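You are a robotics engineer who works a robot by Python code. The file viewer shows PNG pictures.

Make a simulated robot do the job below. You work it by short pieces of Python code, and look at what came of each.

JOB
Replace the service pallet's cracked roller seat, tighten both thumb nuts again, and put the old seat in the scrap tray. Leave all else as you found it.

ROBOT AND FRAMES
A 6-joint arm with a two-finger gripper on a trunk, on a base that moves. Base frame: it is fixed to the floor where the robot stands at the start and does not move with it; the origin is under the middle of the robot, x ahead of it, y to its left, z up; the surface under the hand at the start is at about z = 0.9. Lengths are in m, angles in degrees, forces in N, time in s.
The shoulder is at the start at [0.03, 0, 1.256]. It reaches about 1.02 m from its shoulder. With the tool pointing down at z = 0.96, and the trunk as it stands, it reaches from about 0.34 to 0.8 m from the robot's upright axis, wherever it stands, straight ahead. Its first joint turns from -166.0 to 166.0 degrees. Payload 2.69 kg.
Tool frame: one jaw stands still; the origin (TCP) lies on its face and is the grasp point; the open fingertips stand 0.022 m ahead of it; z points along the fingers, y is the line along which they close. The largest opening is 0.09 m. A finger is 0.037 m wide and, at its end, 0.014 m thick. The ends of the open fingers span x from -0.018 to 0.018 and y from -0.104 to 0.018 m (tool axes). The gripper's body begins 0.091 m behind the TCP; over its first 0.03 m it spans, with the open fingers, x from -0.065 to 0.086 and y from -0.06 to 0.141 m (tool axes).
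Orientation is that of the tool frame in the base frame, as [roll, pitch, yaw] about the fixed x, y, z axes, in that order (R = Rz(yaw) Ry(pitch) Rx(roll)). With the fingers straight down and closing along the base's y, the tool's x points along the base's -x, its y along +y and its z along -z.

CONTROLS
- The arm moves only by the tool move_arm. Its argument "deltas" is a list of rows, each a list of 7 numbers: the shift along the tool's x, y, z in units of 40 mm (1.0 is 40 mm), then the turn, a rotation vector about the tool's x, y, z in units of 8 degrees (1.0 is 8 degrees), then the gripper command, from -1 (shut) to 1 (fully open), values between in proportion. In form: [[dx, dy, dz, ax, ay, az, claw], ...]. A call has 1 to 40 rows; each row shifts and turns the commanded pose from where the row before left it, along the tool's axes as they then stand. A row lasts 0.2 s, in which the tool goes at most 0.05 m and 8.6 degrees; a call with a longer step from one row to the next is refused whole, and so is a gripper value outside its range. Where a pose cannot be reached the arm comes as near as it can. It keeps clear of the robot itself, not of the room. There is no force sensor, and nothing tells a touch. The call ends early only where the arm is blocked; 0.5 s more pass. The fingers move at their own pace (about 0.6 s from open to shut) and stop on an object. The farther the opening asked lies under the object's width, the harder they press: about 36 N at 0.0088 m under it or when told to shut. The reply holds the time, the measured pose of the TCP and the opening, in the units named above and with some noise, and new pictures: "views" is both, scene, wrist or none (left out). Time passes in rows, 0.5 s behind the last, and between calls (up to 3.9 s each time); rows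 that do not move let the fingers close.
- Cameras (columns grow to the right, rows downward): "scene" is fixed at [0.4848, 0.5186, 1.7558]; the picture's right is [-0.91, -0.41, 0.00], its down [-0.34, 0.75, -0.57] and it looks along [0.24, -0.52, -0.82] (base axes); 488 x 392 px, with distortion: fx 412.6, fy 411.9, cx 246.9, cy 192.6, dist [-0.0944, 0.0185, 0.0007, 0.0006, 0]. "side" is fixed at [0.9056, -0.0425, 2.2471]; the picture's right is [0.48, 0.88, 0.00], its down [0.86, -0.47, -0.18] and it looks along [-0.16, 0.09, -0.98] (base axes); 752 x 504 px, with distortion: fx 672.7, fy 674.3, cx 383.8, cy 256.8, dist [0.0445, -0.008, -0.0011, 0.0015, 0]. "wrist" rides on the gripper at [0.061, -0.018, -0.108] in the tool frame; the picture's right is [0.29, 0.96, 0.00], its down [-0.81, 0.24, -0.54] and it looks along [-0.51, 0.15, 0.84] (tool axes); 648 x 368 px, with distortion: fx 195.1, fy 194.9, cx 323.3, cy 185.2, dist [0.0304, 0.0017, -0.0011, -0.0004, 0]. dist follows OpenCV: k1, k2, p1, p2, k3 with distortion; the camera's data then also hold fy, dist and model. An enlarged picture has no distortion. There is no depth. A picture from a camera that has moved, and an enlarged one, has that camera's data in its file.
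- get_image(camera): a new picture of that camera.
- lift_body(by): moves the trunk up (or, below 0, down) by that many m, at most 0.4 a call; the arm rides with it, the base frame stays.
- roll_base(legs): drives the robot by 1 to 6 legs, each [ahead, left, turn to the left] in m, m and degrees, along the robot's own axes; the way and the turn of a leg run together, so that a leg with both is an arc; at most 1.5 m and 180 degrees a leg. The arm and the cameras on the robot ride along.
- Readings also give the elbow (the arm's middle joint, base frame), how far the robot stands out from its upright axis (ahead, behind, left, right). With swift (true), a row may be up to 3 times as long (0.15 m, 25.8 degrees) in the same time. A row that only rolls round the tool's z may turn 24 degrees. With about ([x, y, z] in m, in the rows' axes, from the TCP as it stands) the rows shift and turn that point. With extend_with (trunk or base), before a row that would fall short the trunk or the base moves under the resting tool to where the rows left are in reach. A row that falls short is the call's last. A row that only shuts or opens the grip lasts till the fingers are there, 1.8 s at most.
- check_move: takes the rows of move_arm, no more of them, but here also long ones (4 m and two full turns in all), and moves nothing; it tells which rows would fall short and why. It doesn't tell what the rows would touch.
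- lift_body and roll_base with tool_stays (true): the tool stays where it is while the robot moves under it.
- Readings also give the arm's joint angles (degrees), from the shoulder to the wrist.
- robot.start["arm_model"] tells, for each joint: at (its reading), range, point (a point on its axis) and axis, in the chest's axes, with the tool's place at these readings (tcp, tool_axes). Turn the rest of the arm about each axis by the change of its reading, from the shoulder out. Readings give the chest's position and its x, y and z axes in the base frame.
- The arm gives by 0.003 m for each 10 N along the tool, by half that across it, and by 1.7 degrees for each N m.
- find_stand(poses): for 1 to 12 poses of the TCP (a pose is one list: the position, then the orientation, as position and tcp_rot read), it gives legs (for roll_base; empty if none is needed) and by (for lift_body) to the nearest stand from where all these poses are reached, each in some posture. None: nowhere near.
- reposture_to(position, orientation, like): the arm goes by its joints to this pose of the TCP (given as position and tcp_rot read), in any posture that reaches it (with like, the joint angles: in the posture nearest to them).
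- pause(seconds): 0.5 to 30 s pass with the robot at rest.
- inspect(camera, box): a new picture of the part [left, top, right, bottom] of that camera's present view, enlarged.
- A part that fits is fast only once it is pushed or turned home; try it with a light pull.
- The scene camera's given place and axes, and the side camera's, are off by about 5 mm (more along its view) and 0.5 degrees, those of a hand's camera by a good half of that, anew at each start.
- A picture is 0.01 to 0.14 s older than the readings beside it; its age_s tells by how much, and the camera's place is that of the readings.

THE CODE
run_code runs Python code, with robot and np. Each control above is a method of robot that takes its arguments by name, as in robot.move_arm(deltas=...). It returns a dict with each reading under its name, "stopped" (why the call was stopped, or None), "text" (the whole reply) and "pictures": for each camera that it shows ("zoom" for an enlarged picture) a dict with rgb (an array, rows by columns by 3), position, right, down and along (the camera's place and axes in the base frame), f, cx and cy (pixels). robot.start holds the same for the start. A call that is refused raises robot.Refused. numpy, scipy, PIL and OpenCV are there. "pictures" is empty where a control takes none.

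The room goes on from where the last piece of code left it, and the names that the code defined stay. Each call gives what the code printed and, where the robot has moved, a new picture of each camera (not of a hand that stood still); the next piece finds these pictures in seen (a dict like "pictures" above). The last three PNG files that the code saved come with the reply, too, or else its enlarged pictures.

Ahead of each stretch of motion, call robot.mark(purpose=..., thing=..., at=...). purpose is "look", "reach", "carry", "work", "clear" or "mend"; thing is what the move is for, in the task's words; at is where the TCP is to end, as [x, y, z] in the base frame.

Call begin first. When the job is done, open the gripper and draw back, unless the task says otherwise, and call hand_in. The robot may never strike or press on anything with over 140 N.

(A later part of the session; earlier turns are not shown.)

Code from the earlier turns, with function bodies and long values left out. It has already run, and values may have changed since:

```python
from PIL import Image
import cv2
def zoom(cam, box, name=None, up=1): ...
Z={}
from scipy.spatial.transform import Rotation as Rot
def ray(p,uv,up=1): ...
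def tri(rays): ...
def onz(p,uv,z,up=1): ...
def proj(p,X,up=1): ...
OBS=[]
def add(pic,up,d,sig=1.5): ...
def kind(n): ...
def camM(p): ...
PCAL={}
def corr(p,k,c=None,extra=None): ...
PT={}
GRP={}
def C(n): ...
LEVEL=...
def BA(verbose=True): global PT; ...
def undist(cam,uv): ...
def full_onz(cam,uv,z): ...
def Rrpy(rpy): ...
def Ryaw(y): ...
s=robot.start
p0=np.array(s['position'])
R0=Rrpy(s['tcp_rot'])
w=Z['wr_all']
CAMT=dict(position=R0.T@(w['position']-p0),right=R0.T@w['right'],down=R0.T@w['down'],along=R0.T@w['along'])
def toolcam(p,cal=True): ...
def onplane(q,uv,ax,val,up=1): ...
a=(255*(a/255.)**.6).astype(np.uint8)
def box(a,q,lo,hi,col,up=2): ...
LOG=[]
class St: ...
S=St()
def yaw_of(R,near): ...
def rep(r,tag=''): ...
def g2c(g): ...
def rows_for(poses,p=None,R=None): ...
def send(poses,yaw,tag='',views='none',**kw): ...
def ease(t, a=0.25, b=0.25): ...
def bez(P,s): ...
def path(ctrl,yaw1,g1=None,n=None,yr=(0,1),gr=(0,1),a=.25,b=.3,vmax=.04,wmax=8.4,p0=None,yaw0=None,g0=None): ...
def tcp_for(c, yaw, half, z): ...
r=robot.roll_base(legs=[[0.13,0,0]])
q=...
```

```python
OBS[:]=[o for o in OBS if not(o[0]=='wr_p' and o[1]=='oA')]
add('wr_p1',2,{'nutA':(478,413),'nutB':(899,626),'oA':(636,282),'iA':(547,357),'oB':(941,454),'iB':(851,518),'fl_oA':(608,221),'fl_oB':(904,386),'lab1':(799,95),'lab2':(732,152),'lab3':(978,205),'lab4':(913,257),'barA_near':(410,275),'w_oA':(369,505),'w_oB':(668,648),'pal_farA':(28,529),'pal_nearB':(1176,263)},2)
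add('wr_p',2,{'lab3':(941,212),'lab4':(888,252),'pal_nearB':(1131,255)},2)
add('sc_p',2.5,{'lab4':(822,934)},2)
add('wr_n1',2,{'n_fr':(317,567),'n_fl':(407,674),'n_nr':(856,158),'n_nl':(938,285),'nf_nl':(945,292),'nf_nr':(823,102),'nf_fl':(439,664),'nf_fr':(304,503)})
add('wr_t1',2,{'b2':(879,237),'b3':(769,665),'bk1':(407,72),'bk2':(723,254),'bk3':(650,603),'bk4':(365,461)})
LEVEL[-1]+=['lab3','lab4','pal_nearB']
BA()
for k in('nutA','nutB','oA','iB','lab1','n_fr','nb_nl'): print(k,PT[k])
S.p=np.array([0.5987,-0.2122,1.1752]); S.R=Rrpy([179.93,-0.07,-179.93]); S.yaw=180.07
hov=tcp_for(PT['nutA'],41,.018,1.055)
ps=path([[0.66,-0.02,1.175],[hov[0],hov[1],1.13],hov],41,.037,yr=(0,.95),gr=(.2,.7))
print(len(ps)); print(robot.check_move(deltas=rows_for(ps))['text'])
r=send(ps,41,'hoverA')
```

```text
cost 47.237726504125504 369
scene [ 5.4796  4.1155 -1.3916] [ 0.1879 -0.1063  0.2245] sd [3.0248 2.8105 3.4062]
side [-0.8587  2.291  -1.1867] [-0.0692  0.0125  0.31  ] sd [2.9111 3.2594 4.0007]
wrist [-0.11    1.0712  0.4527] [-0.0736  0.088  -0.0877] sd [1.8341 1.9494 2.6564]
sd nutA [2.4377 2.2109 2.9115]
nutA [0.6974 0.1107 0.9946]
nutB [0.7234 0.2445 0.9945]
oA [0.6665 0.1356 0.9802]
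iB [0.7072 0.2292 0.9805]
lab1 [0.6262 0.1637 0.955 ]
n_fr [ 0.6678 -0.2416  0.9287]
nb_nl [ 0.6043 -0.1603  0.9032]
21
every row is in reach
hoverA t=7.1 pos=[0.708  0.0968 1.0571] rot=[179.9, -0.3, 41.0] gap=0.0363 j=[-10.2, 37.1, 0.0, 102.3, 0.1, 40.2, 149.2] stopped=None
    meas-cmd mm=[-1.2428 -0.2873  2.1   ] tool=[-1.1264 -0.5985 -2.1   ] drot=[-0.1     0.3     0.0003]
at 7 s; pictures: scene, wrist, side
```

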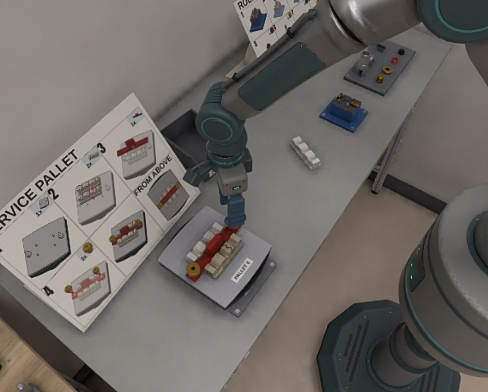

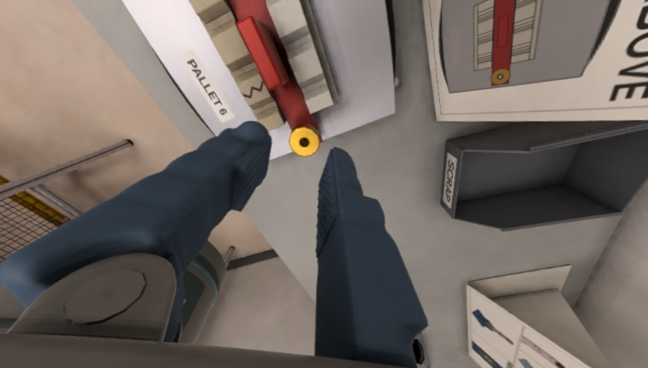

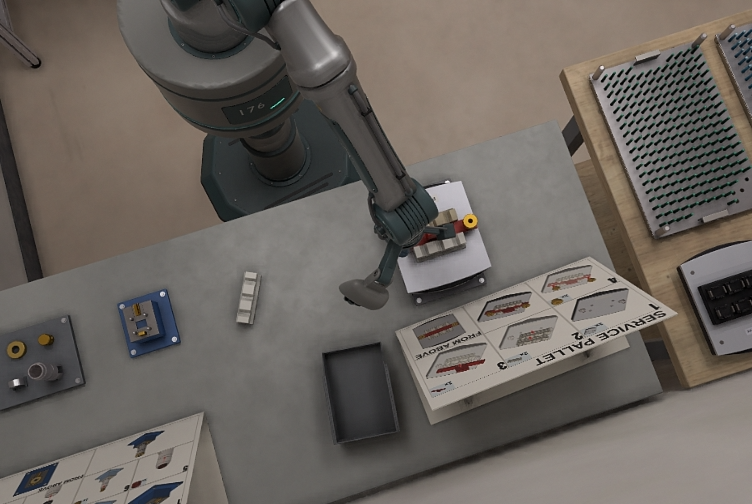

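```python
def pred(n,up=2,q=None):
    q=q or corr(Z[n],kind(n)); h,w_=Z[n]['rgb'].shape[:2]
    print(n,{k:tuple(np.round(proj(q,v,up)[0]).astype(int).tolist()) for k,v in PT.items() if 0<proj(q,v)[0][0]<w_ and 0<proj(q,v)[0][1]<h and (v-q['position'])@q['along']>0})
TC=np.array([.061,-.018,-.108])
MT=camM(CAMT)
def tcp_from_cam(p):
    R=camM(p)@MT.T; return p['position']-R@TC,R
Z['wr_p2']=zoom('wrist',[150,0,440,175],'wr_p2.png',2); GRP['wr_p2']='g2'
Z['wr_a2']=zoom('wrist',[245,100,365,175],'wr_a2.png',2); GRP['wr_a2']='g2'
Z['sc_f2']=zoom('scene',[195,180,275,250],'sc_f2.png',2.5)
pp,RR=tcp_from_cam(Z['wr_p2']); print(pp,Rot.from_matrix(RR).as_euler('xyz',degrees=True),S.p)
print(Z['wr_p2']['position'],seen['wrist']['position'])
pred('wr_p2');pred('wr_a2')
```

```text
[0.7083 0.0979 1.0567] [179.9125  -0.1939  41.161 ] [0.7092 0.0971 1.055 ]
[0.742  0.1515 1.1649] [0.742  0.1515 1.1649]
wr_p2 {'nutA': (685, 577), 'oA': (506, 534), 'iA': (599, 498), 'fl_oA': (502, 524), 'lab1': (326, 494), 'lab2': (383, 469), 'barA_near': (670, 613), 'w_oA': (813, 408), 'w_iA': (713, 450), 'h_nA': (531, 340), 'h_nB': (398, 60), 'h_fA': (583, 315), 'h_fB': (456, 24), 'bd_br': (1267, 493), 'pal_farA': (1083, 453), 'lab3': (145, 212), 'lab4': (206, 177)}
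wr_a2 {'nutA': (646, 365), 'oA': (238, 267), 'iA': (449, 185), 'fl_oA': (228, 244), 'barA_near': (611, 447), 'w_iA': (709, 76)}
at 7 s; pictures: wr_p2.png, wr_a2.png, sc_f2.png
```

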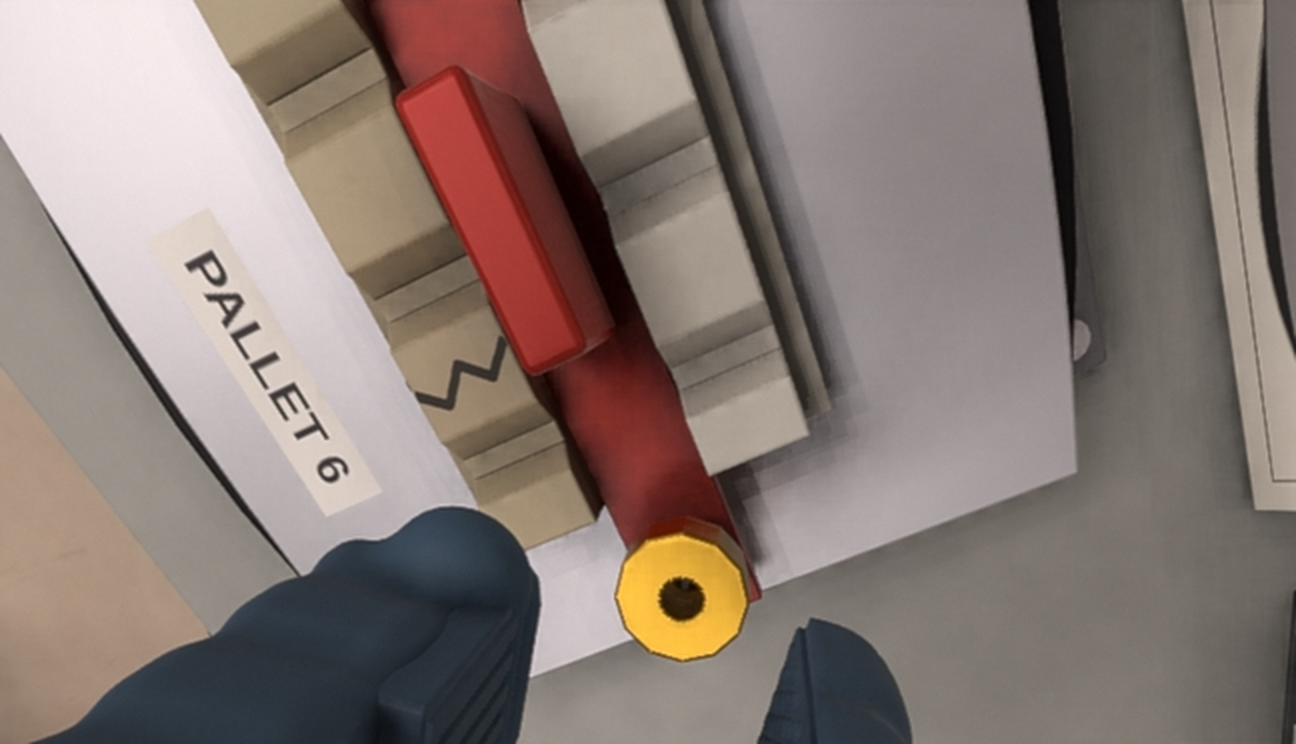

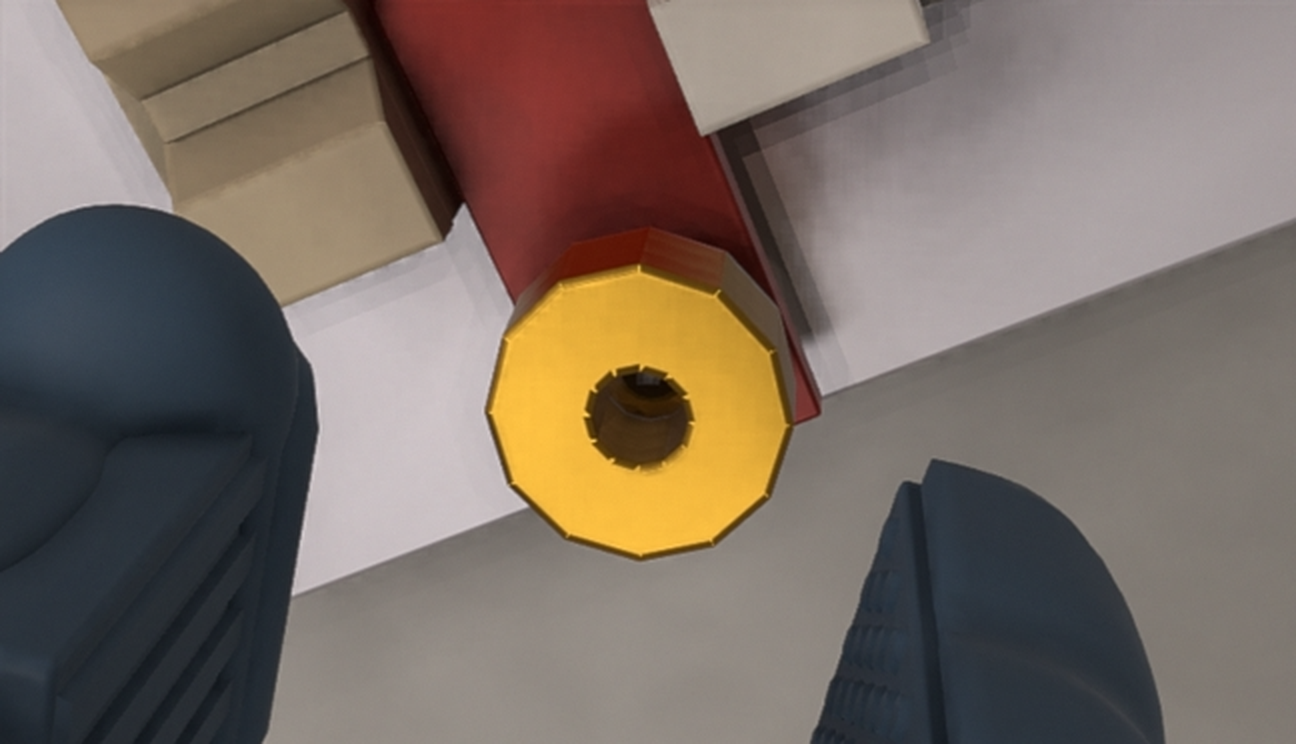

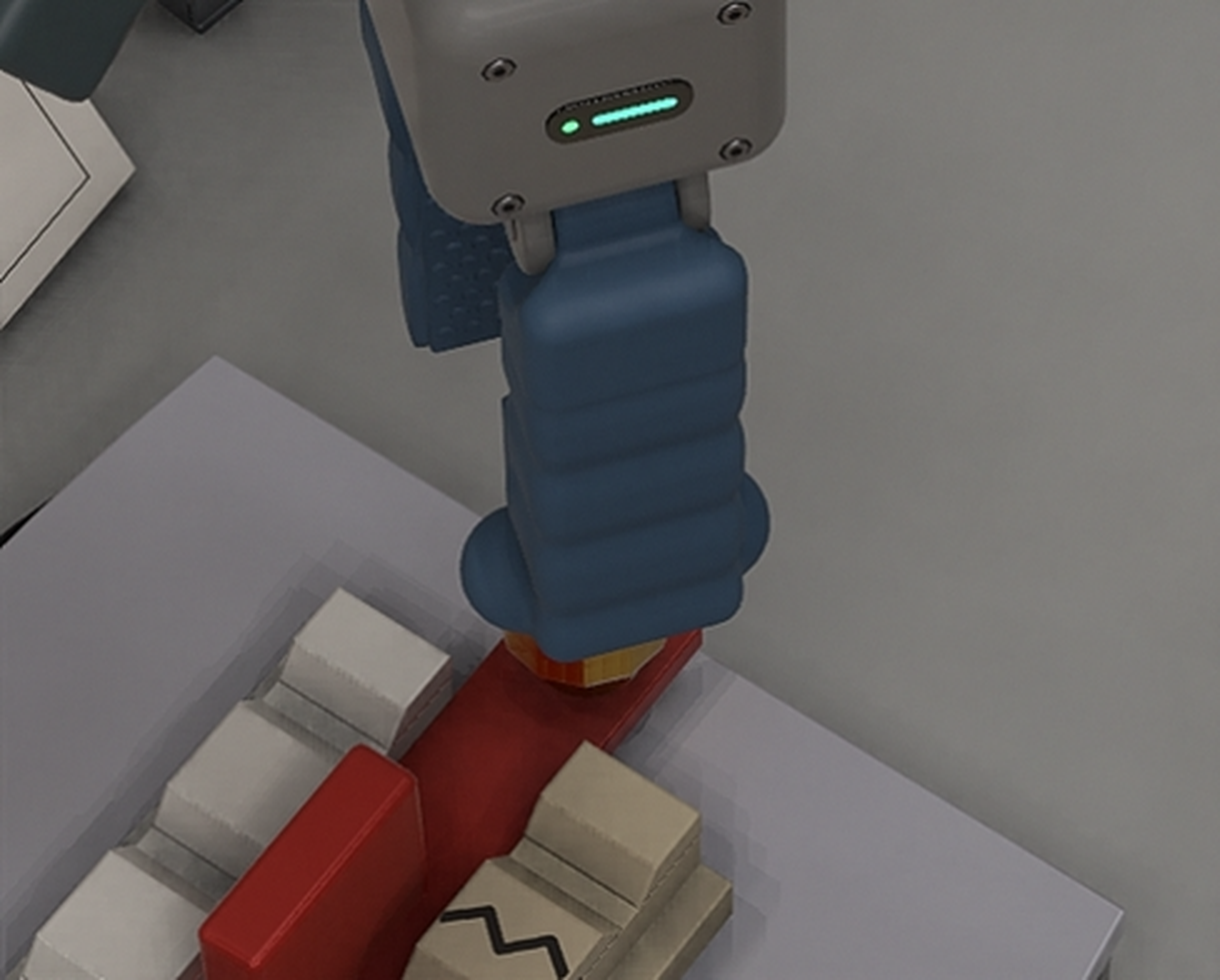

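```python
add('wr_p2',2,{'iA':(595,520),'lab1':(326,517),'lab2':(382,492),'lab3':(148,242),'lab4':(208,208),'w_oA':(808,435),'w_iA':(709,476),'pal_farA':(1077,473),'bd_br':(1256,510)},2)
add('wr_p2',2,{'h_nA':(531,372),'h_nB':(399,98),'h_fA':(583,347),'h_fB':(457,68)},8)
add('wr_a2',2,{'nutA':(639,416),'iA':(442,240),'w_iA':(702,136),'w_oA':(929,41)},3)
BA()
for k in('nutA','nutB','oA','iB','lab1','n_fr','nb_nl'): print(k,PT[k])
print(PCAL)
def bright(a,g=.55): return (255*(a/255.)**g).astype(np.uint8)
Z['wr_f2']=zoom('wrist',[60,100,420,330]); GRP['wr_f2']='g2'
Image.fromarray(bright(cv2.resize(Z['wr_f2']['rgb'],None,fx=2,fy=2,interpolation=cv2.INTER_CUBIC))).save('f1.png')
Z['wr_f2b']=zoom('wrist',[190,110,370,230]); GRP['wr_f2b']='g2'
Image.fromarray(bright(cv2.resize(Z['wr_f2b']['rgb'],None,fx=2,fy=2,interpolation=cv2.INTER_CUBIC))).save('f2.png')
Image.fromarray(bright(cv2.resize(Z['wr_t']['rgb'],None,fx=2,fy=2,interpolation=cv2.INTER_CUBIC))).save('f3.png')
```

```text
cost 50.999681556456714 409
scene [ 7.2951  2.0714 -0.2848] [ 0.133  -0.0497  0.1797] sd [2.3442 2.1547 3.1047]
side [-2.299   2.2519  0.48  ] [ 0.0019 -0.0326  0.3064] sd [2.533  3.0664 3.7595]
wrist [-0.5803 -0.0489 -1.3498] [-0.0385  0.1184 -0.0573] sd [0.7212 1.5239 1.9722]
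sd nutA [0.5925 0.7229 2.5037]
nutA [0.6951 0.1091 0.9961]
nutB [0.721  0.2426 0.9961]
oA [0.6642 0.134  0.9818]
iB [0.7048 0.2274 0.9821]
lab1 [0.6239 0.1619 0.9568]
n_fr [ 0.6654 -0.2424  0.9303]
nb_nl [ 0.602  -0.1613  0.9049]
{'g0': array([ 0.0001,  0.0001, -0.0001, -0.0002,  0.0003,  0.0016]), 'g1': array([-0.0001, -0.0001,  0.0001,  0.0001, -0.0008, -0.0008]), 'g2': array([ 0.    ,  0.    , -0.0001,  0.    , -0.0005, -0.0003])}
at 7 s; pictures: f1.png, f2.png, f3.png
```

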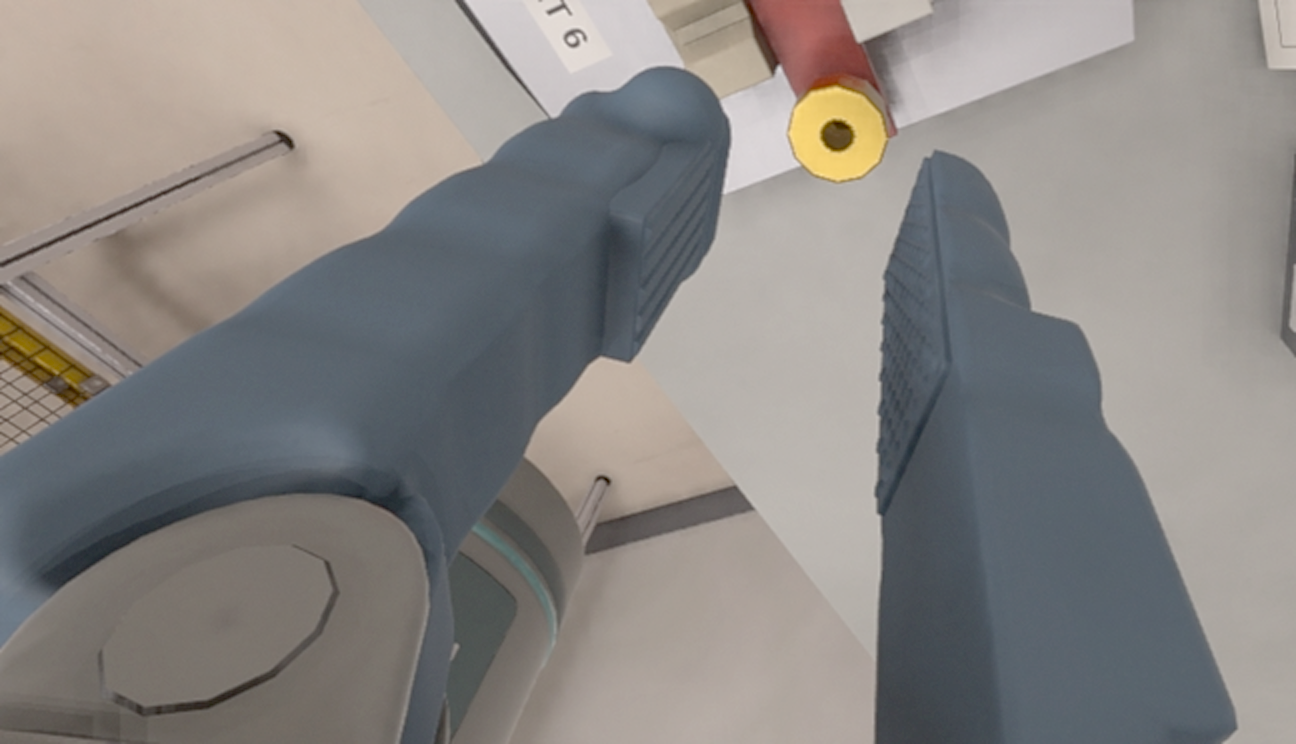

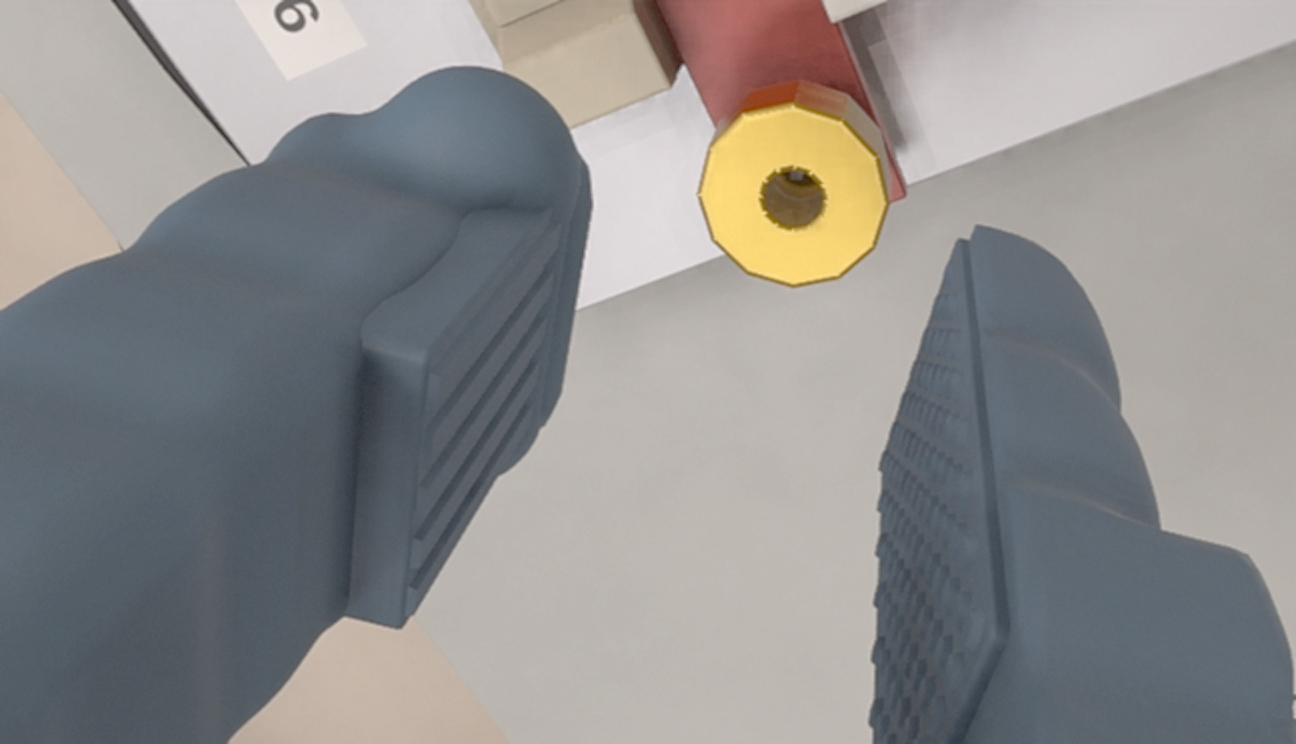

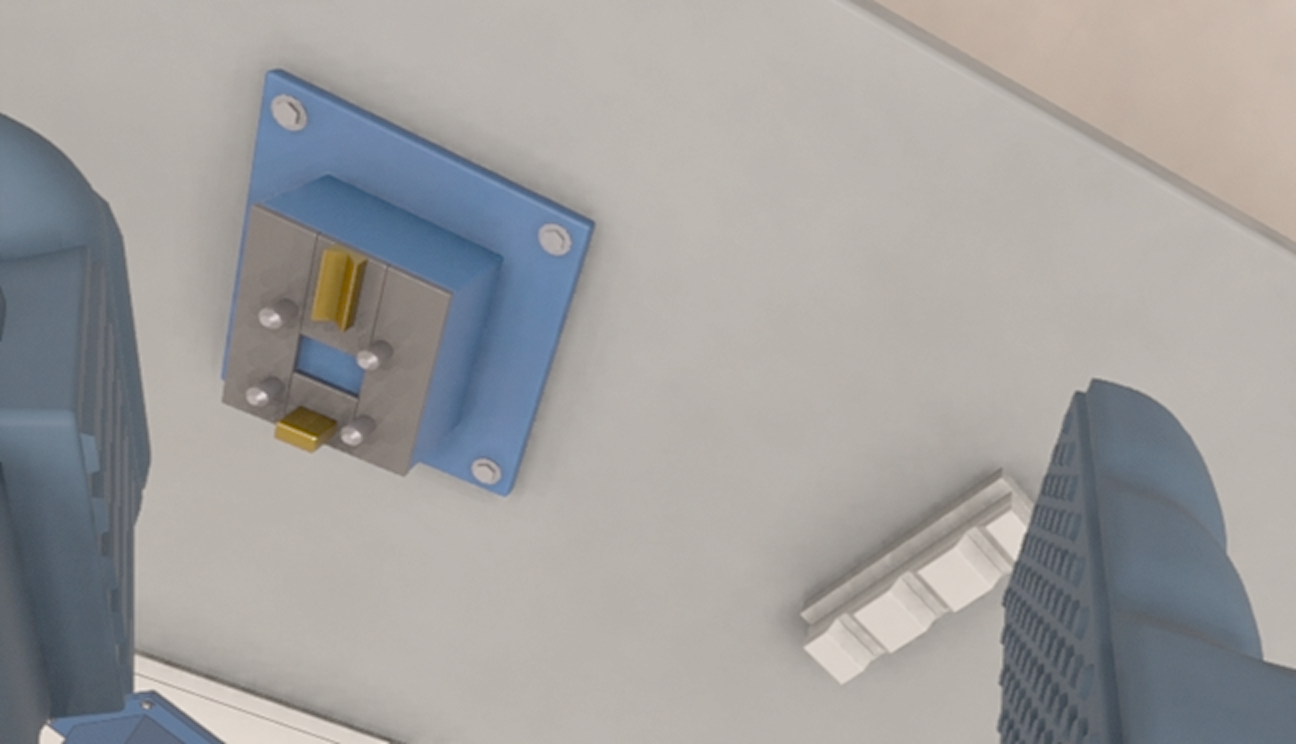

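```python
def tcp_pose(n):
    # true TCP pose for a wrist picture, with its fitted reading error
    p=corr(Z[n],'wrist',np.zeros(6),PCAL.get(GRP.get(n,'g0'))); return tcp_from_cam(p)
pp,RR=tcp_pose('wr_a2')
def T(x): return RR.T@(x-pp)
for name,a,b in [('fixcorner',('sc_f2',(427,347),2.5),('wr_a2',(932,460),2)),('padcorner',('sc_f2',(434,351),2.5),('wr_a2',(905,482),2)),
                 ('ball',('sc_f2',(518,570),2.5),('wr_f2b',(478,168),2)),('mpad_top',('sc_f2',(503,399),2.5),('wr_f2b',(428,355),2)),('mpad_top2',('sc_f2',(503,399),2.5),('wr_f2b',(364,345),2))]:
    x,e=tri([ray(C(n),uv,up) for n,uv,up in (a,b)]); print(name,T(x),e)
q=toolcam(Z['wr_f2b'])
for xx in (.012,.015,.018):
    print(xx,'mpad +x edge',[onplane(q,uv,0,xx,2) for uv in [(428,355),(555,212),(585,170)]])
    print(xx,'mpad -x edge',[onplane(q,uv,0,-xx,2) for uv in [(404,625),(545,425),(560,390)]])
print('fixed pad on y=0',[onplane(q,uv,1,0,2) for uv in [(960,240),(997,630),(882,465)]])
q=toolcam(Z['wr_f2'])
print('fixed pad on y=0',[onplane(q,uv,1,0,2) for uv in [(926,160),(945,367),(879,512),(886,270)]])
print('hinge',[onplane(q,(220,628),0,xx,2) for xx in (.018,.022)])
```

```text
fixcorner [0.0151 0.0029 0.0199] [0.4, 0.4]
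padcorner [0.0141 0.0011 0.0183] [0.1, 0.1]
ball [ 0.0135 -0.0475  0.0042] [0.7, 0.7]
mpad_top [ 0.0129 -0.0408 -0.0302] [0.4, 0.4]
mpad_top2 [ 0.014  -0.0438 -0.0341] [0.4, 0.4]
0.012 mpad +x edge [array([ 0.012 , -0.0414, -0.0281]), array([ 0.012 , -0.0396,  0.0024]), array([ 0.012 , -0.0395,  0.0144])]
0.012 mpad -x edge [array([-0.012 , -0.0405, -0.0309]), array([-0.012 , -0.0375,  0.0026]), array([-0.012 , -0.0377,  0.0101])]
0.015 mpad +x edge [array([ 0.015 , -0.0401, -0.0329]), array([ 0.015 , -0.0384, -0.0043]), array([ 0.015 , -0.0383,  0.007 ])]
0.015 mpad -x edge [array([-0.015 , -0.0414, -0.0278]), array([-0.015 , -0.0382,  0.0071]), array([-0.015 , -0.0385,  0.0149])]
0.018 mpad +x edge [array([ 0.018 , -0.0388, -0.0377]), array([ 0.018 , -0.0372, -0.011 ]), array([ 0.018 , -0.0371, -0.0004])]
0.018 mpad -x edge [array([-0.018 , -0.0422, -0.0247]), array([-0.018 , -0.039 ,  0.0116]), array([-0.018 , -0.0392,  0.0197])]
fixed pad on y=0 [array([0.0156, 0.    , 0.015 ]), array([ 0.0159,  0.    , -0.0494]), array([-0.0149,  0.    ,  0.016 ])]
fixed pad on y=0 [array([0.0156, 0.    , 0.0138]), array([ 0.0157,  0.    , -0.0498]), array([-0.0131,  0.    , -0.0488]), array([-0.0138,  0.    ,  0.0173])]
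hinge [array([ 0.018 , -0.0445, -0.0887]), array([ 0.022 , -0.0421, -0.0905])]
at 7 s; pictures: none, as the robot has not moved
```

```python
for name,a,b in [('mtip_outer',('sc_f2',(545,650),2.5),('wr_f2b',(325,114),2)),('mtip_outer2',('sc_f2',(552,658),2.5),('wr_f2b',(345,113),2)),('groove1',('sc_f2',(541,612),2.5),('wr_f2b',(268,163),2)),('groove2',('sc_f2',(535,540),2.5),('wr_f2b',(125,252),2))]:
    x,e=tri([ray(C(n),uv,up) for n,uv,up in (a,b)]); print(name,T(x),e)
q=C('sc_f2')
def tool_of(q):
    w=dict(q); w.update(position=T(q['position']),right=RR.T@q['right'],down=RR.T@q['down'],along=RR.T@q['along']); return w
qt=tool_of(q)
for yy in(-.039,-.045,-.05,-.054): print(yy,[onplane(qt,uv,1,yy,2.5) for uv in [(560,659),(735,620)]])
print('balls',[onplane(qt,uv,1,-.0475,2.5) for uv in [(518,570),(715,525),(460,572),(770,522)]])
# nut head height from scene picture: vertex edge top/bottom
q=C('sc_p'); top=onz(q,(857,197),PT['nutA'][2],2.5); 
for dz in (.010,.011,.012,.013,.014): print(dz,proj(q,top-[0,0,dz],2.5))
Z['sc_f2b']=zoom('scene',[215,195,260,235]); 
Image.fromarray(bright(cv2.resize(Z['sc_f2b']['rgb'],None,fx=3,fy=3,interpolation=cv2.INTER_CUBIC))).save('f1.png')
Image.fromarray(bright(cv2.resize(Z['si_g']['rgb'][250:503,100:480],None,fx=4,fy=4,interpolation=cv2.INTER_CUBIC))).save('f2.png')
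print(seen['scene']['rgb'].shape)
```

```text
mtip_outer [ 0.014  -0.0616  0.0043] [0.0, 0.0]
mtip_outer2 [ 0.013  -0.0611  0.0079] [0.1, 0.1]
groove1 [ 0.0137 -0.0619 -0.0072] [0.7, 0.7]
groove2 [ 0.0141 -0.0627 -0.0281] [0.7, 0.7]
-0.039 [array([ 0.0067, -0.039 ,  0.0474]), array([-0.0207, -0.039 ,  0.0494])]
-0.045 [array([ 0.0081, -0.045 ,  0.0369]), array([-0.0189, -0.045 ,  0.0389])]
-0.05 [array([ 0.0093, -0.05  ,  0.0282]), array([-0.0174, -0.05  ,  0.0301])]
-0.054 [array([ 0.0102, -0.054 ,  0.0212]), array([-0.0163, -0.054 ,  0.0231])]
balls [array([ 0.0141, -0.0475,  0.0048]), array([-0.0153, -0.0475,  0.0064]), array([ 0.0225, -0.0475,  0.0013]), array([-0.0236, -0.0475,  0.0095])]
0.01 [[858.9244 229.8591]]
0.011 [[859.1148 233.1117]]
0.012 [[859.305  236.3584]]
0.013 [[859.4948 239.5991]]
0.014 [[859.6842 242.8338]]
(392, 488, 3)
at 7 s; pictures: f1.png, f2.png
```

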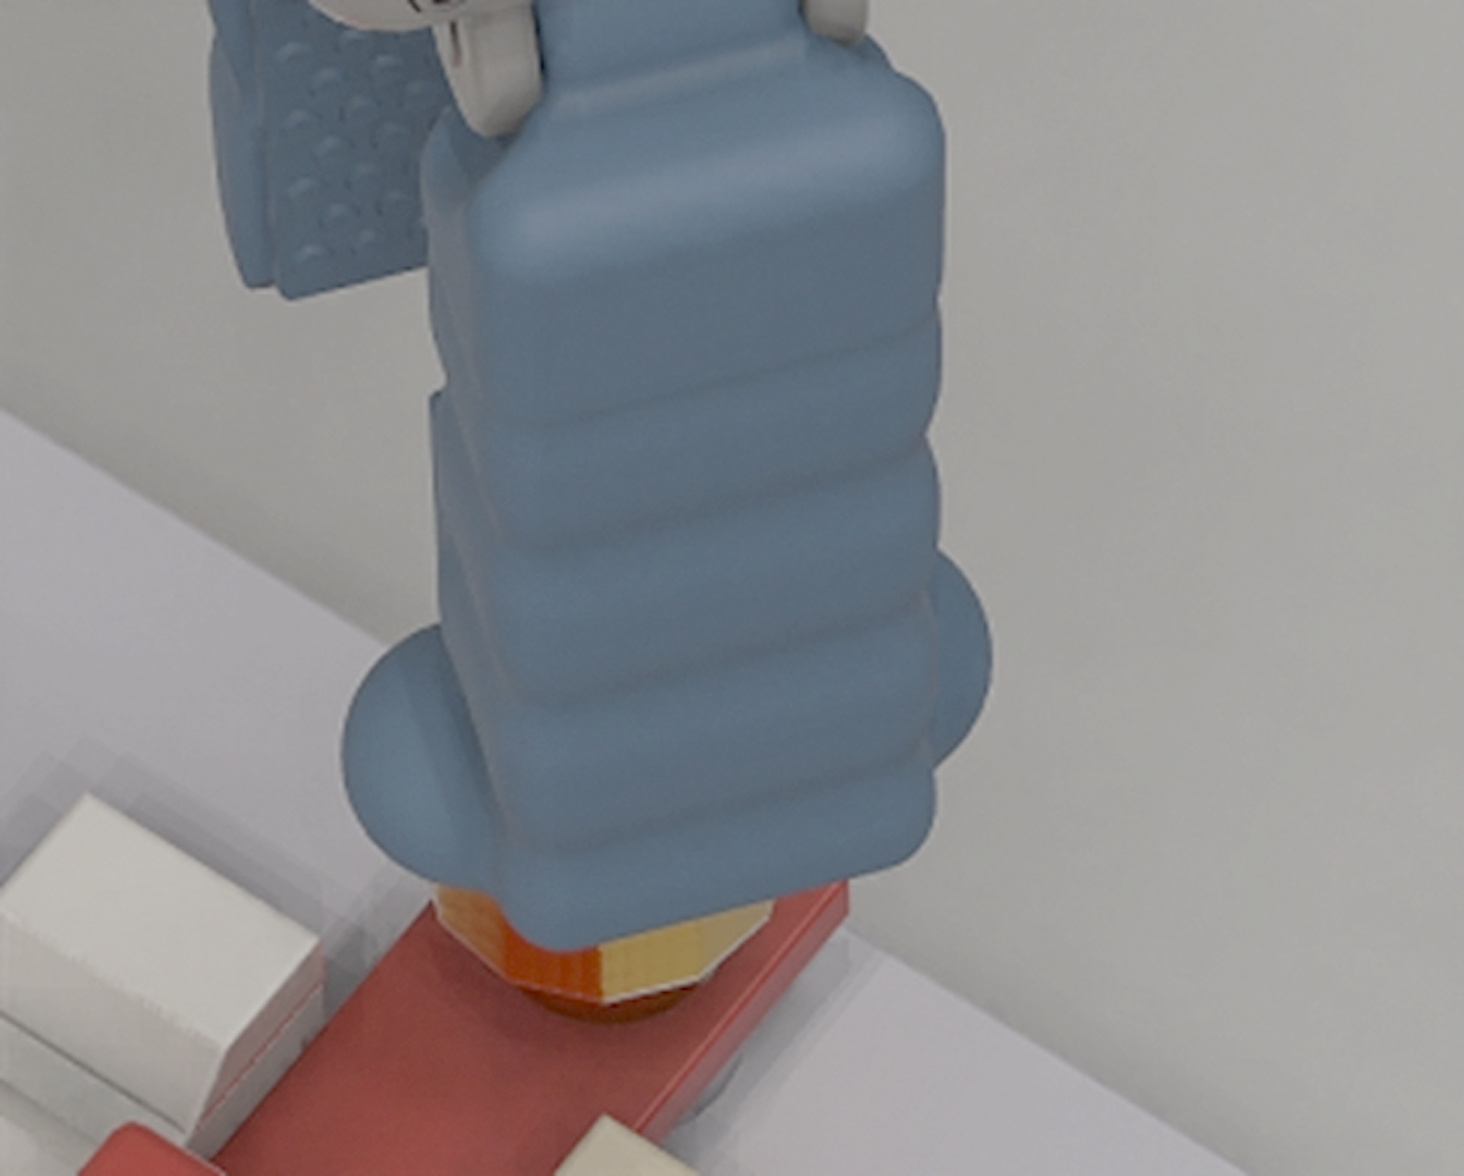

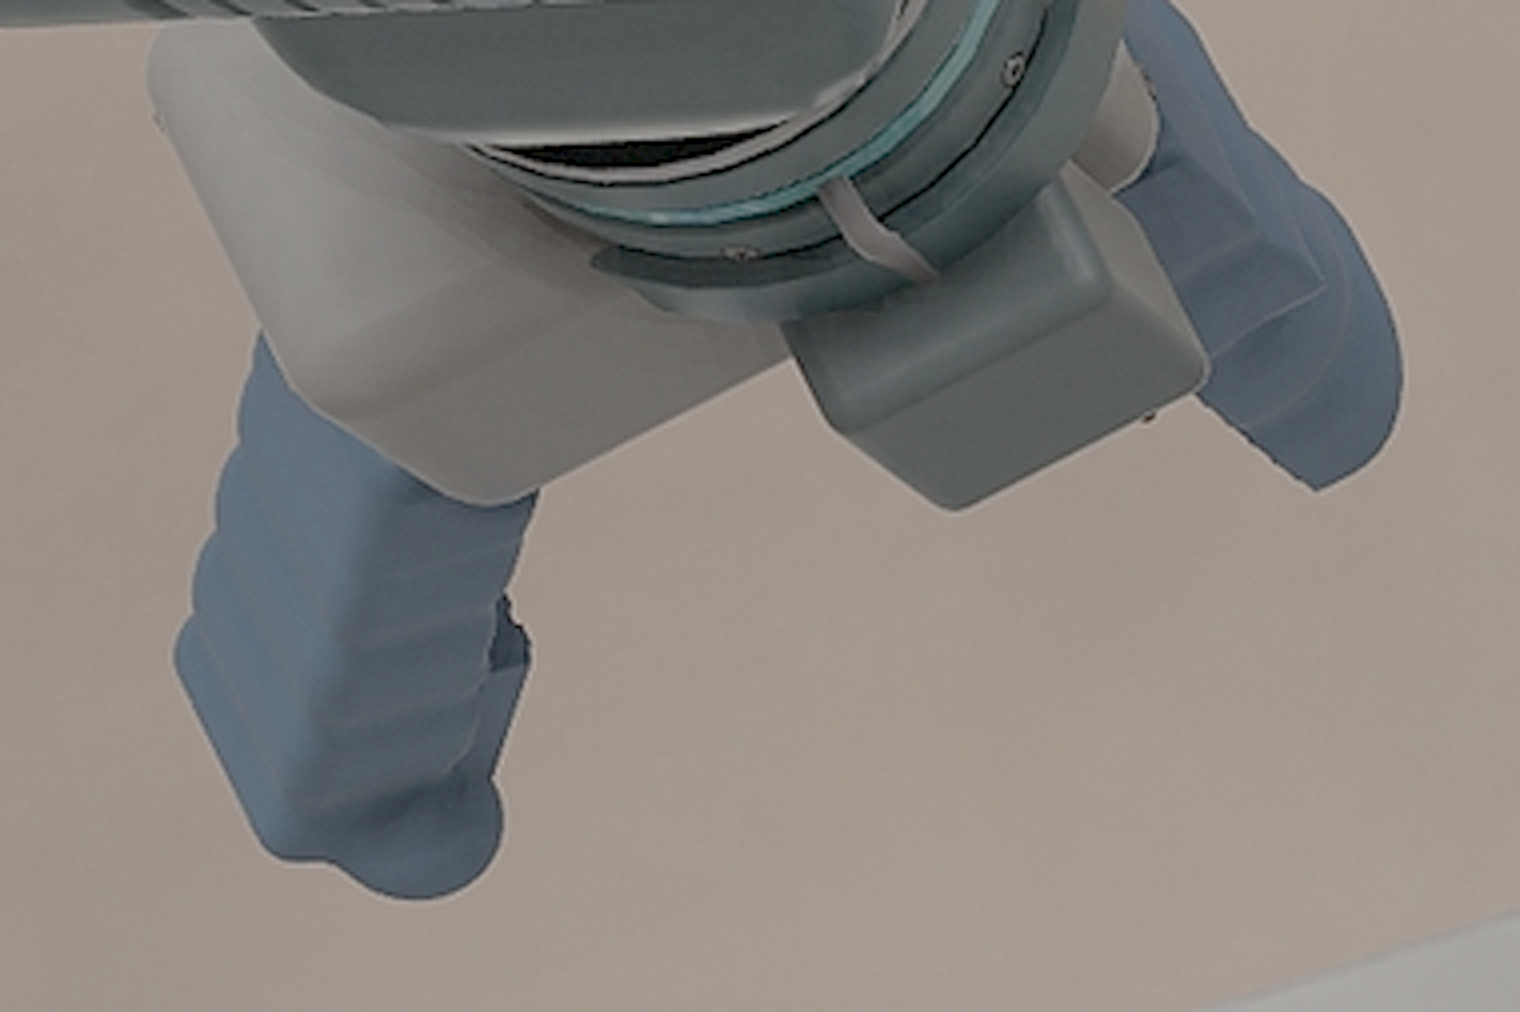

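```python
PAIRS=[(np.array(robot.start['position']),Rrpy(robot.start['tcp_rot']),Z['wr_p']),(np.array(LOG[0][1]['position']),Rrpy(LOG[0][1]['tcp_rot']),Z['wr_p1']),(np.array(LOG[1][1]['position']),Rrpy(LOG[1][1]['tcp_rot']),Z['wr_p2'])]
def meas(r=None,addpair=True):
    r=r or S.r
    w=robot.inspect(camera='wrist',box=[0,0,648,368])['pictures']['zoom']
    p1,R1=np.array(r['position']),Rrpy(r['tcp_rot'])
    if addpair and not np.allclose(PAIRS[-1][2]['position'],w['position'],atol=1e-6): PAIRS.append((p1,R1,{k:v for k,v in w.items() if k!='rgb'}))
    p2,R2=tcp_from_cam(w)
    p=(p1+p2)/2; R=Rot.from_matrix([R1,R2]).mean().as_matrix()
    print('   meas',p,'-cmd mm',(p-S.p)*1000,'tool',S.R.T@(p-S.p)*1000,'drot',np.degrees(Rot.from_matrix(S.R.T@R).as_rotvec()),'| cam-read',(p2-p1)*1000,np.degrees(Rot.from_matrix(R1.T@R2).as_rotvec()))
    return p,R
def sync(kp=.7,kr=.6):
    p,R=meas(); S.p=S.p+kp*(p-S.p); S.R=S.R@Rot.from_rotvec(kr*Rot.from_matrix(S.R.T@R).as_rotvec()).as_matrix()
def refit_tc():
    global TC,MT
    TC=np.mean([R.T@(w['position']-p) for p,R,w in PAIRS],0); MT=Rot.from_matrix([R.T@camM(w) for p,R,w in PAIRS]).mean().as_matrix()
    CAMT.update(position=TC,right=MT[:,0],down=MT[:,1],along=MT[:,2]); print('TC',TC,len(PAIRS))
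refit_tc()
sync(.9,.8)
g=tcp_for(PT['nutA'],41,.016,1.0048)
robot.mark(purpose='reach',thing='thumb nut',at=g.tolist())
ps=path([[g[0],g[1],1.03],g],41,n=6,a=.2,b=.5)
r=send(ps,41,'downA'); meas()
Z['wr_a3']=zoom('wrist',[170,70,410,210],'wr_a3.png',2); GRP['wr_a3']='g3'; pred('wr_a3')
Z['sc_f3']=zoom('scene',[195,190,275,255],'sc_f3.png',2.5)
```

```text
TC [ 0.0615 -0.0182 -0.1072] 3
   meas [0.708  0.0971 1.0573] -cmd mm [-1.2707  0.032   2.3342] tool [-0.938  -0.8579 -2.3342] drot [-0.0888  0.2451 -0.0365] | cam-read [-0.0559  0.6387  0.4683] [ 0.0227 -0.1098 -0.0737]
downA t=8.7 pos=[0.706  0.097  1.0056] rot=[-179.9, 0.4, 41.0] gap=0.0363 j=[-10.2, 42.4, 0.0, 102.6, -0.2, 35.2, 149.4] stopped=None
    meas-cmd mm=[ 0.3908 -0.0707  0.8   ] tool=[ 0.2485  0.3098 -0.8   ] drot=[ 0.1    -0.4     0.0003]
   meas [0.706  0.0969 1.0057] -cmd mm [ 0.4356 -0.1932  0.8517] tool [ 0.202   0.4316 -0.8517] drot [ 0.103  -0.3805 -0.0088] | cam-read [ 0.0896 -0.245   0.1034] [ 0.0059  0.0391 -0.0183]
wr_a3 {'nutA': (695, 512), 'oA': (412, 432), 'iA': (557, 379), 'fl_oA': (414, 404), 'lab1': (145, 354), 'lab2': (230, 318), 'barA_near': (677, 537), 'w_oA': (904, 242), 'w_iA': (740, 308), 'h_nA': (414, 154), 'h_fA': (504, 110)}
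at 9 s; pictures: scene, wrist, side, wr_a3.png, sc_f3.png
```

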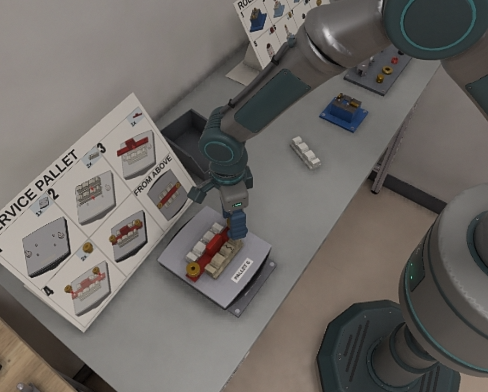

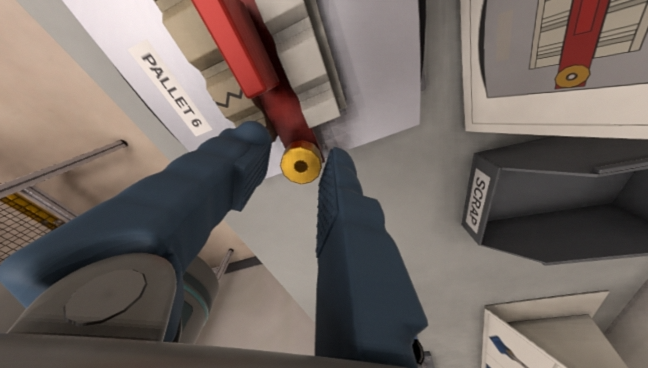

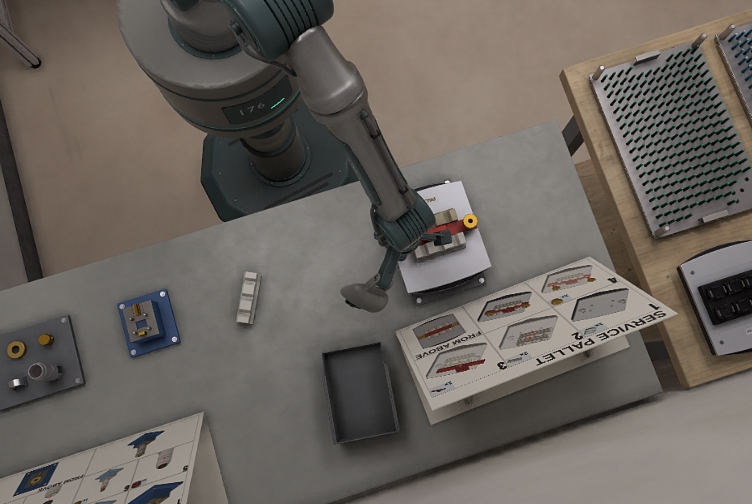

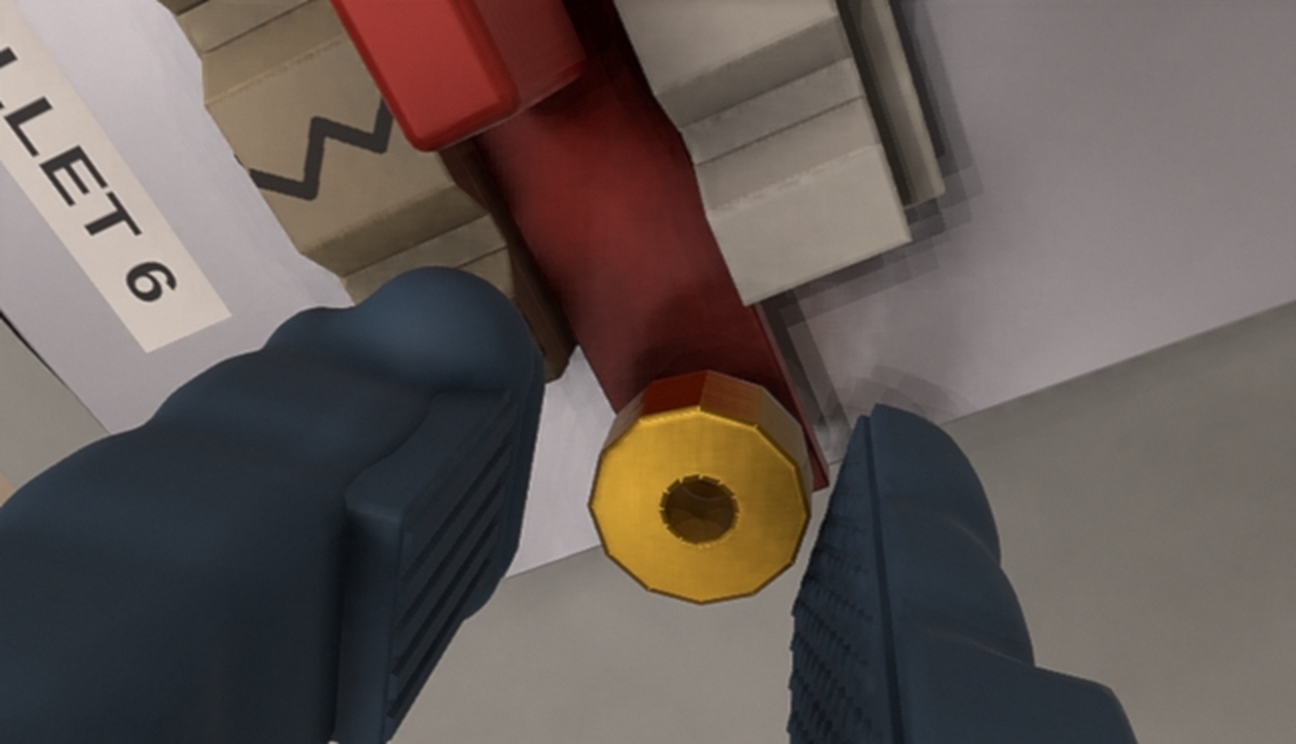

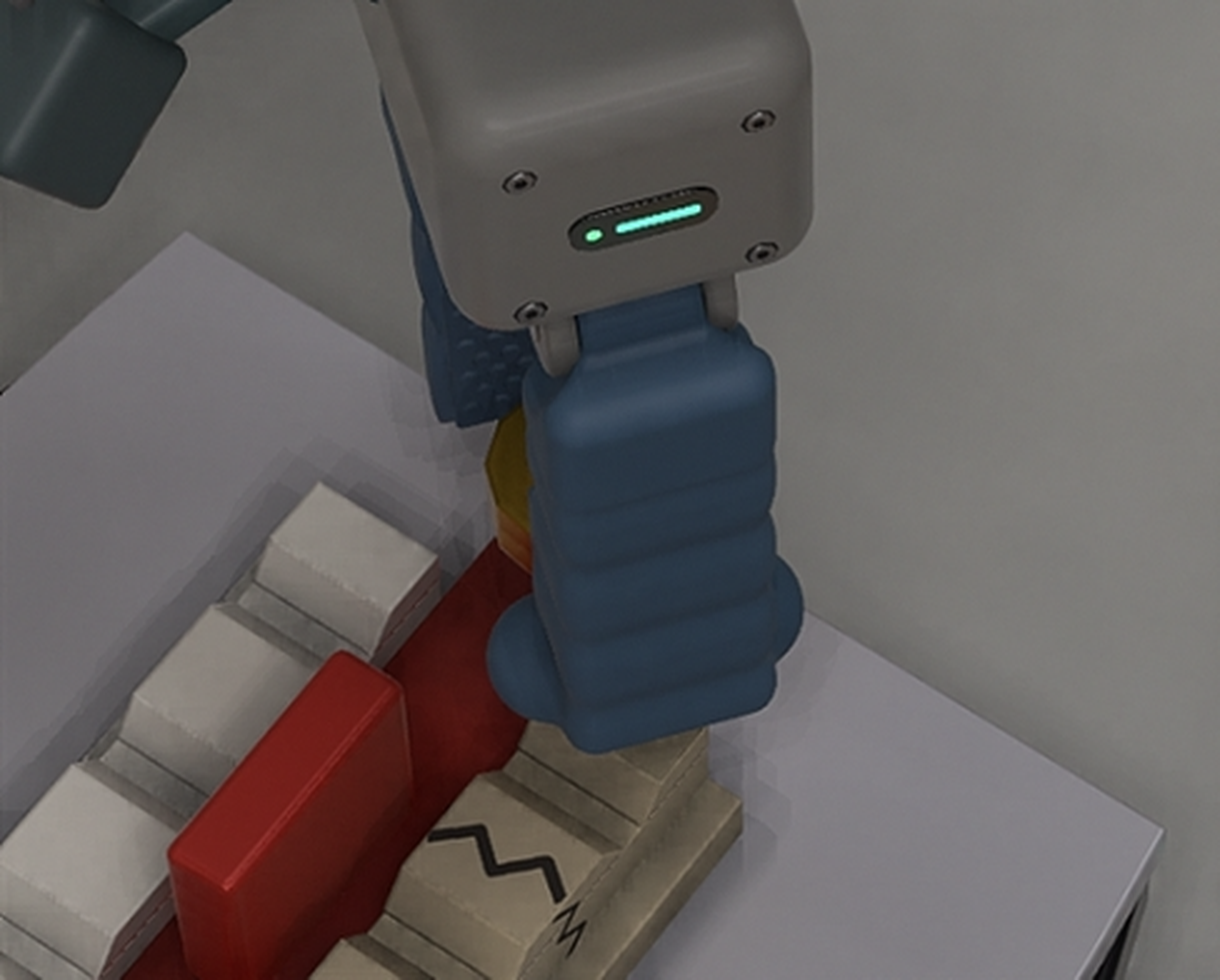

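```python
add('wr_a3',2,{'nutA':(699,510),'iA':(561,376),'lab1':(148,353),'lab2':(233,316),'w_oA':(911,240),'w_iA':(745,306)},2.5)
BA(); print(PT['nutA'],PT['nutB'],PT['iA'],PT['w_iA'])
pp,RR=tcp_pose('wr_a3')
for name,a,b in [('fixcorner',('sc_f3',(448,423),2.5),('wr_a3',(875,404),2)),('padcorner',('sc_f3',(458,428),2.5),('wr_a3',(861,417),2)),('ball',('sc_f3',(545,658),2.5),('wr_a3',(440,350),2))]:
    x,e=tri([ray(C(n),uv,up) for n,uv,up in (a,b)]); print(name,x,T(x),e)
print('nut in tool',T(PT['nutA']))
sync(.5,.5)
g=tcp_for(PT['nutA'],41,.0122,1.0044)
ps=[(S.p+(g-S.p)*s,Ryaw(41),gg) for s,gg in((.5,.03),(1,.024),(1,0),(1,0))]
r=send(ps,41,'gripA'); meas()
Z['wr_a4']=zoom('wrist',[230,100,380,200]); GRP['wr_a4']='g4'; pred('wr_a4')
Image.fromarray(bright(cv2.resize(Z['wr_a4']['rgb'],None,fx=2,fy=2,interpolation=cv2.INTER_CUBIC),.7)).save('f1.png')
```

```text
cost 51.99086538025303 427
scene [ 7.2381  2.0361 -0.0576] [ 0.1336 -0.0528  0.1858] sd [2.3285 2.0869 3.0325]
side [-2.3758  2.3883  0.6391] [-0.0014 -0.0293  0.3095] sd [2.5093 3.0625 3.6504]
wrist [-0.7255  0.014  -1.1338] [-0.0302  0.1239 -0.0516] sd [0.7007 1.507  1.9503]
sd nutA [0.5718 0.6782 2.4454]
[0.6953 0.1091 0.996 ] [0.7211 0.2425 0.9959] [0.6859 0.1294 0.9818] [0.7115 0.1243 0.9819]
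fixcorner [0.7192 0.1053 0.9852] [0.0158 0.0024 0.0204] [0.2, 0.2]
padcorner [0.7171 0.1055 0.9862] [0.0144 0.0008 0.0194] [0.2, 0.2]
ball [0.6848 0.1424 1.0012] [ 0.0141 -0.0482  0.0045] [0.3, 0.3]
nut in tool [ 0.0001 -0.0162  0.0097]
   meas [0.706  0.0969 1.0057] -cmd mm [ 0.4356 -0.1932  0.8517] tool [ 0.202   0.4316 -0.8517] drot [ 0.103  -0.3805 -0.0088] | cam-read [ 0.0896 -0.245   0.1034] [ 0.0059  0.0391 -0.0183]
gripA t=9.9 pos=[0.7034 0.099  1.0037] rot=[179.9, 0.0, 40.9] gap=0.0 j=[-10.5, 42.2, 0.0, 103.3, -0.2, 34.3, 149.7] stopped=None
    meas-cmd mm=[ 0.1363 -0.8557 -0.7   ] tool=[-0.4585  0.7352  0.7   ] drot=[-0.1    -0.0001  0.1   ]
   meas [0.7042 0.0993 1.0037] -cmd mm [ 0.8915 -0.5992 -0.7221] tool [0.2797 1.0371 0.7221] drot [-0.0518  0.0431  0.0114] | cam-read [ 1.5103  0.513  -0.0443] [ 0.0964  0.0864 -0.1771]
wr_a4 {'nutA': (638, 522), 'oA': (239, 410), 'iA': (443, 335), 'fl_oA': (238, 369), 'barA_near': (606, 554), 'w_oA': (932, 145), 'w_iA': (701, 236), 'h_nA': (256, 25)}
at 10 s; pictures: scene, wrist, side, f1.png
```

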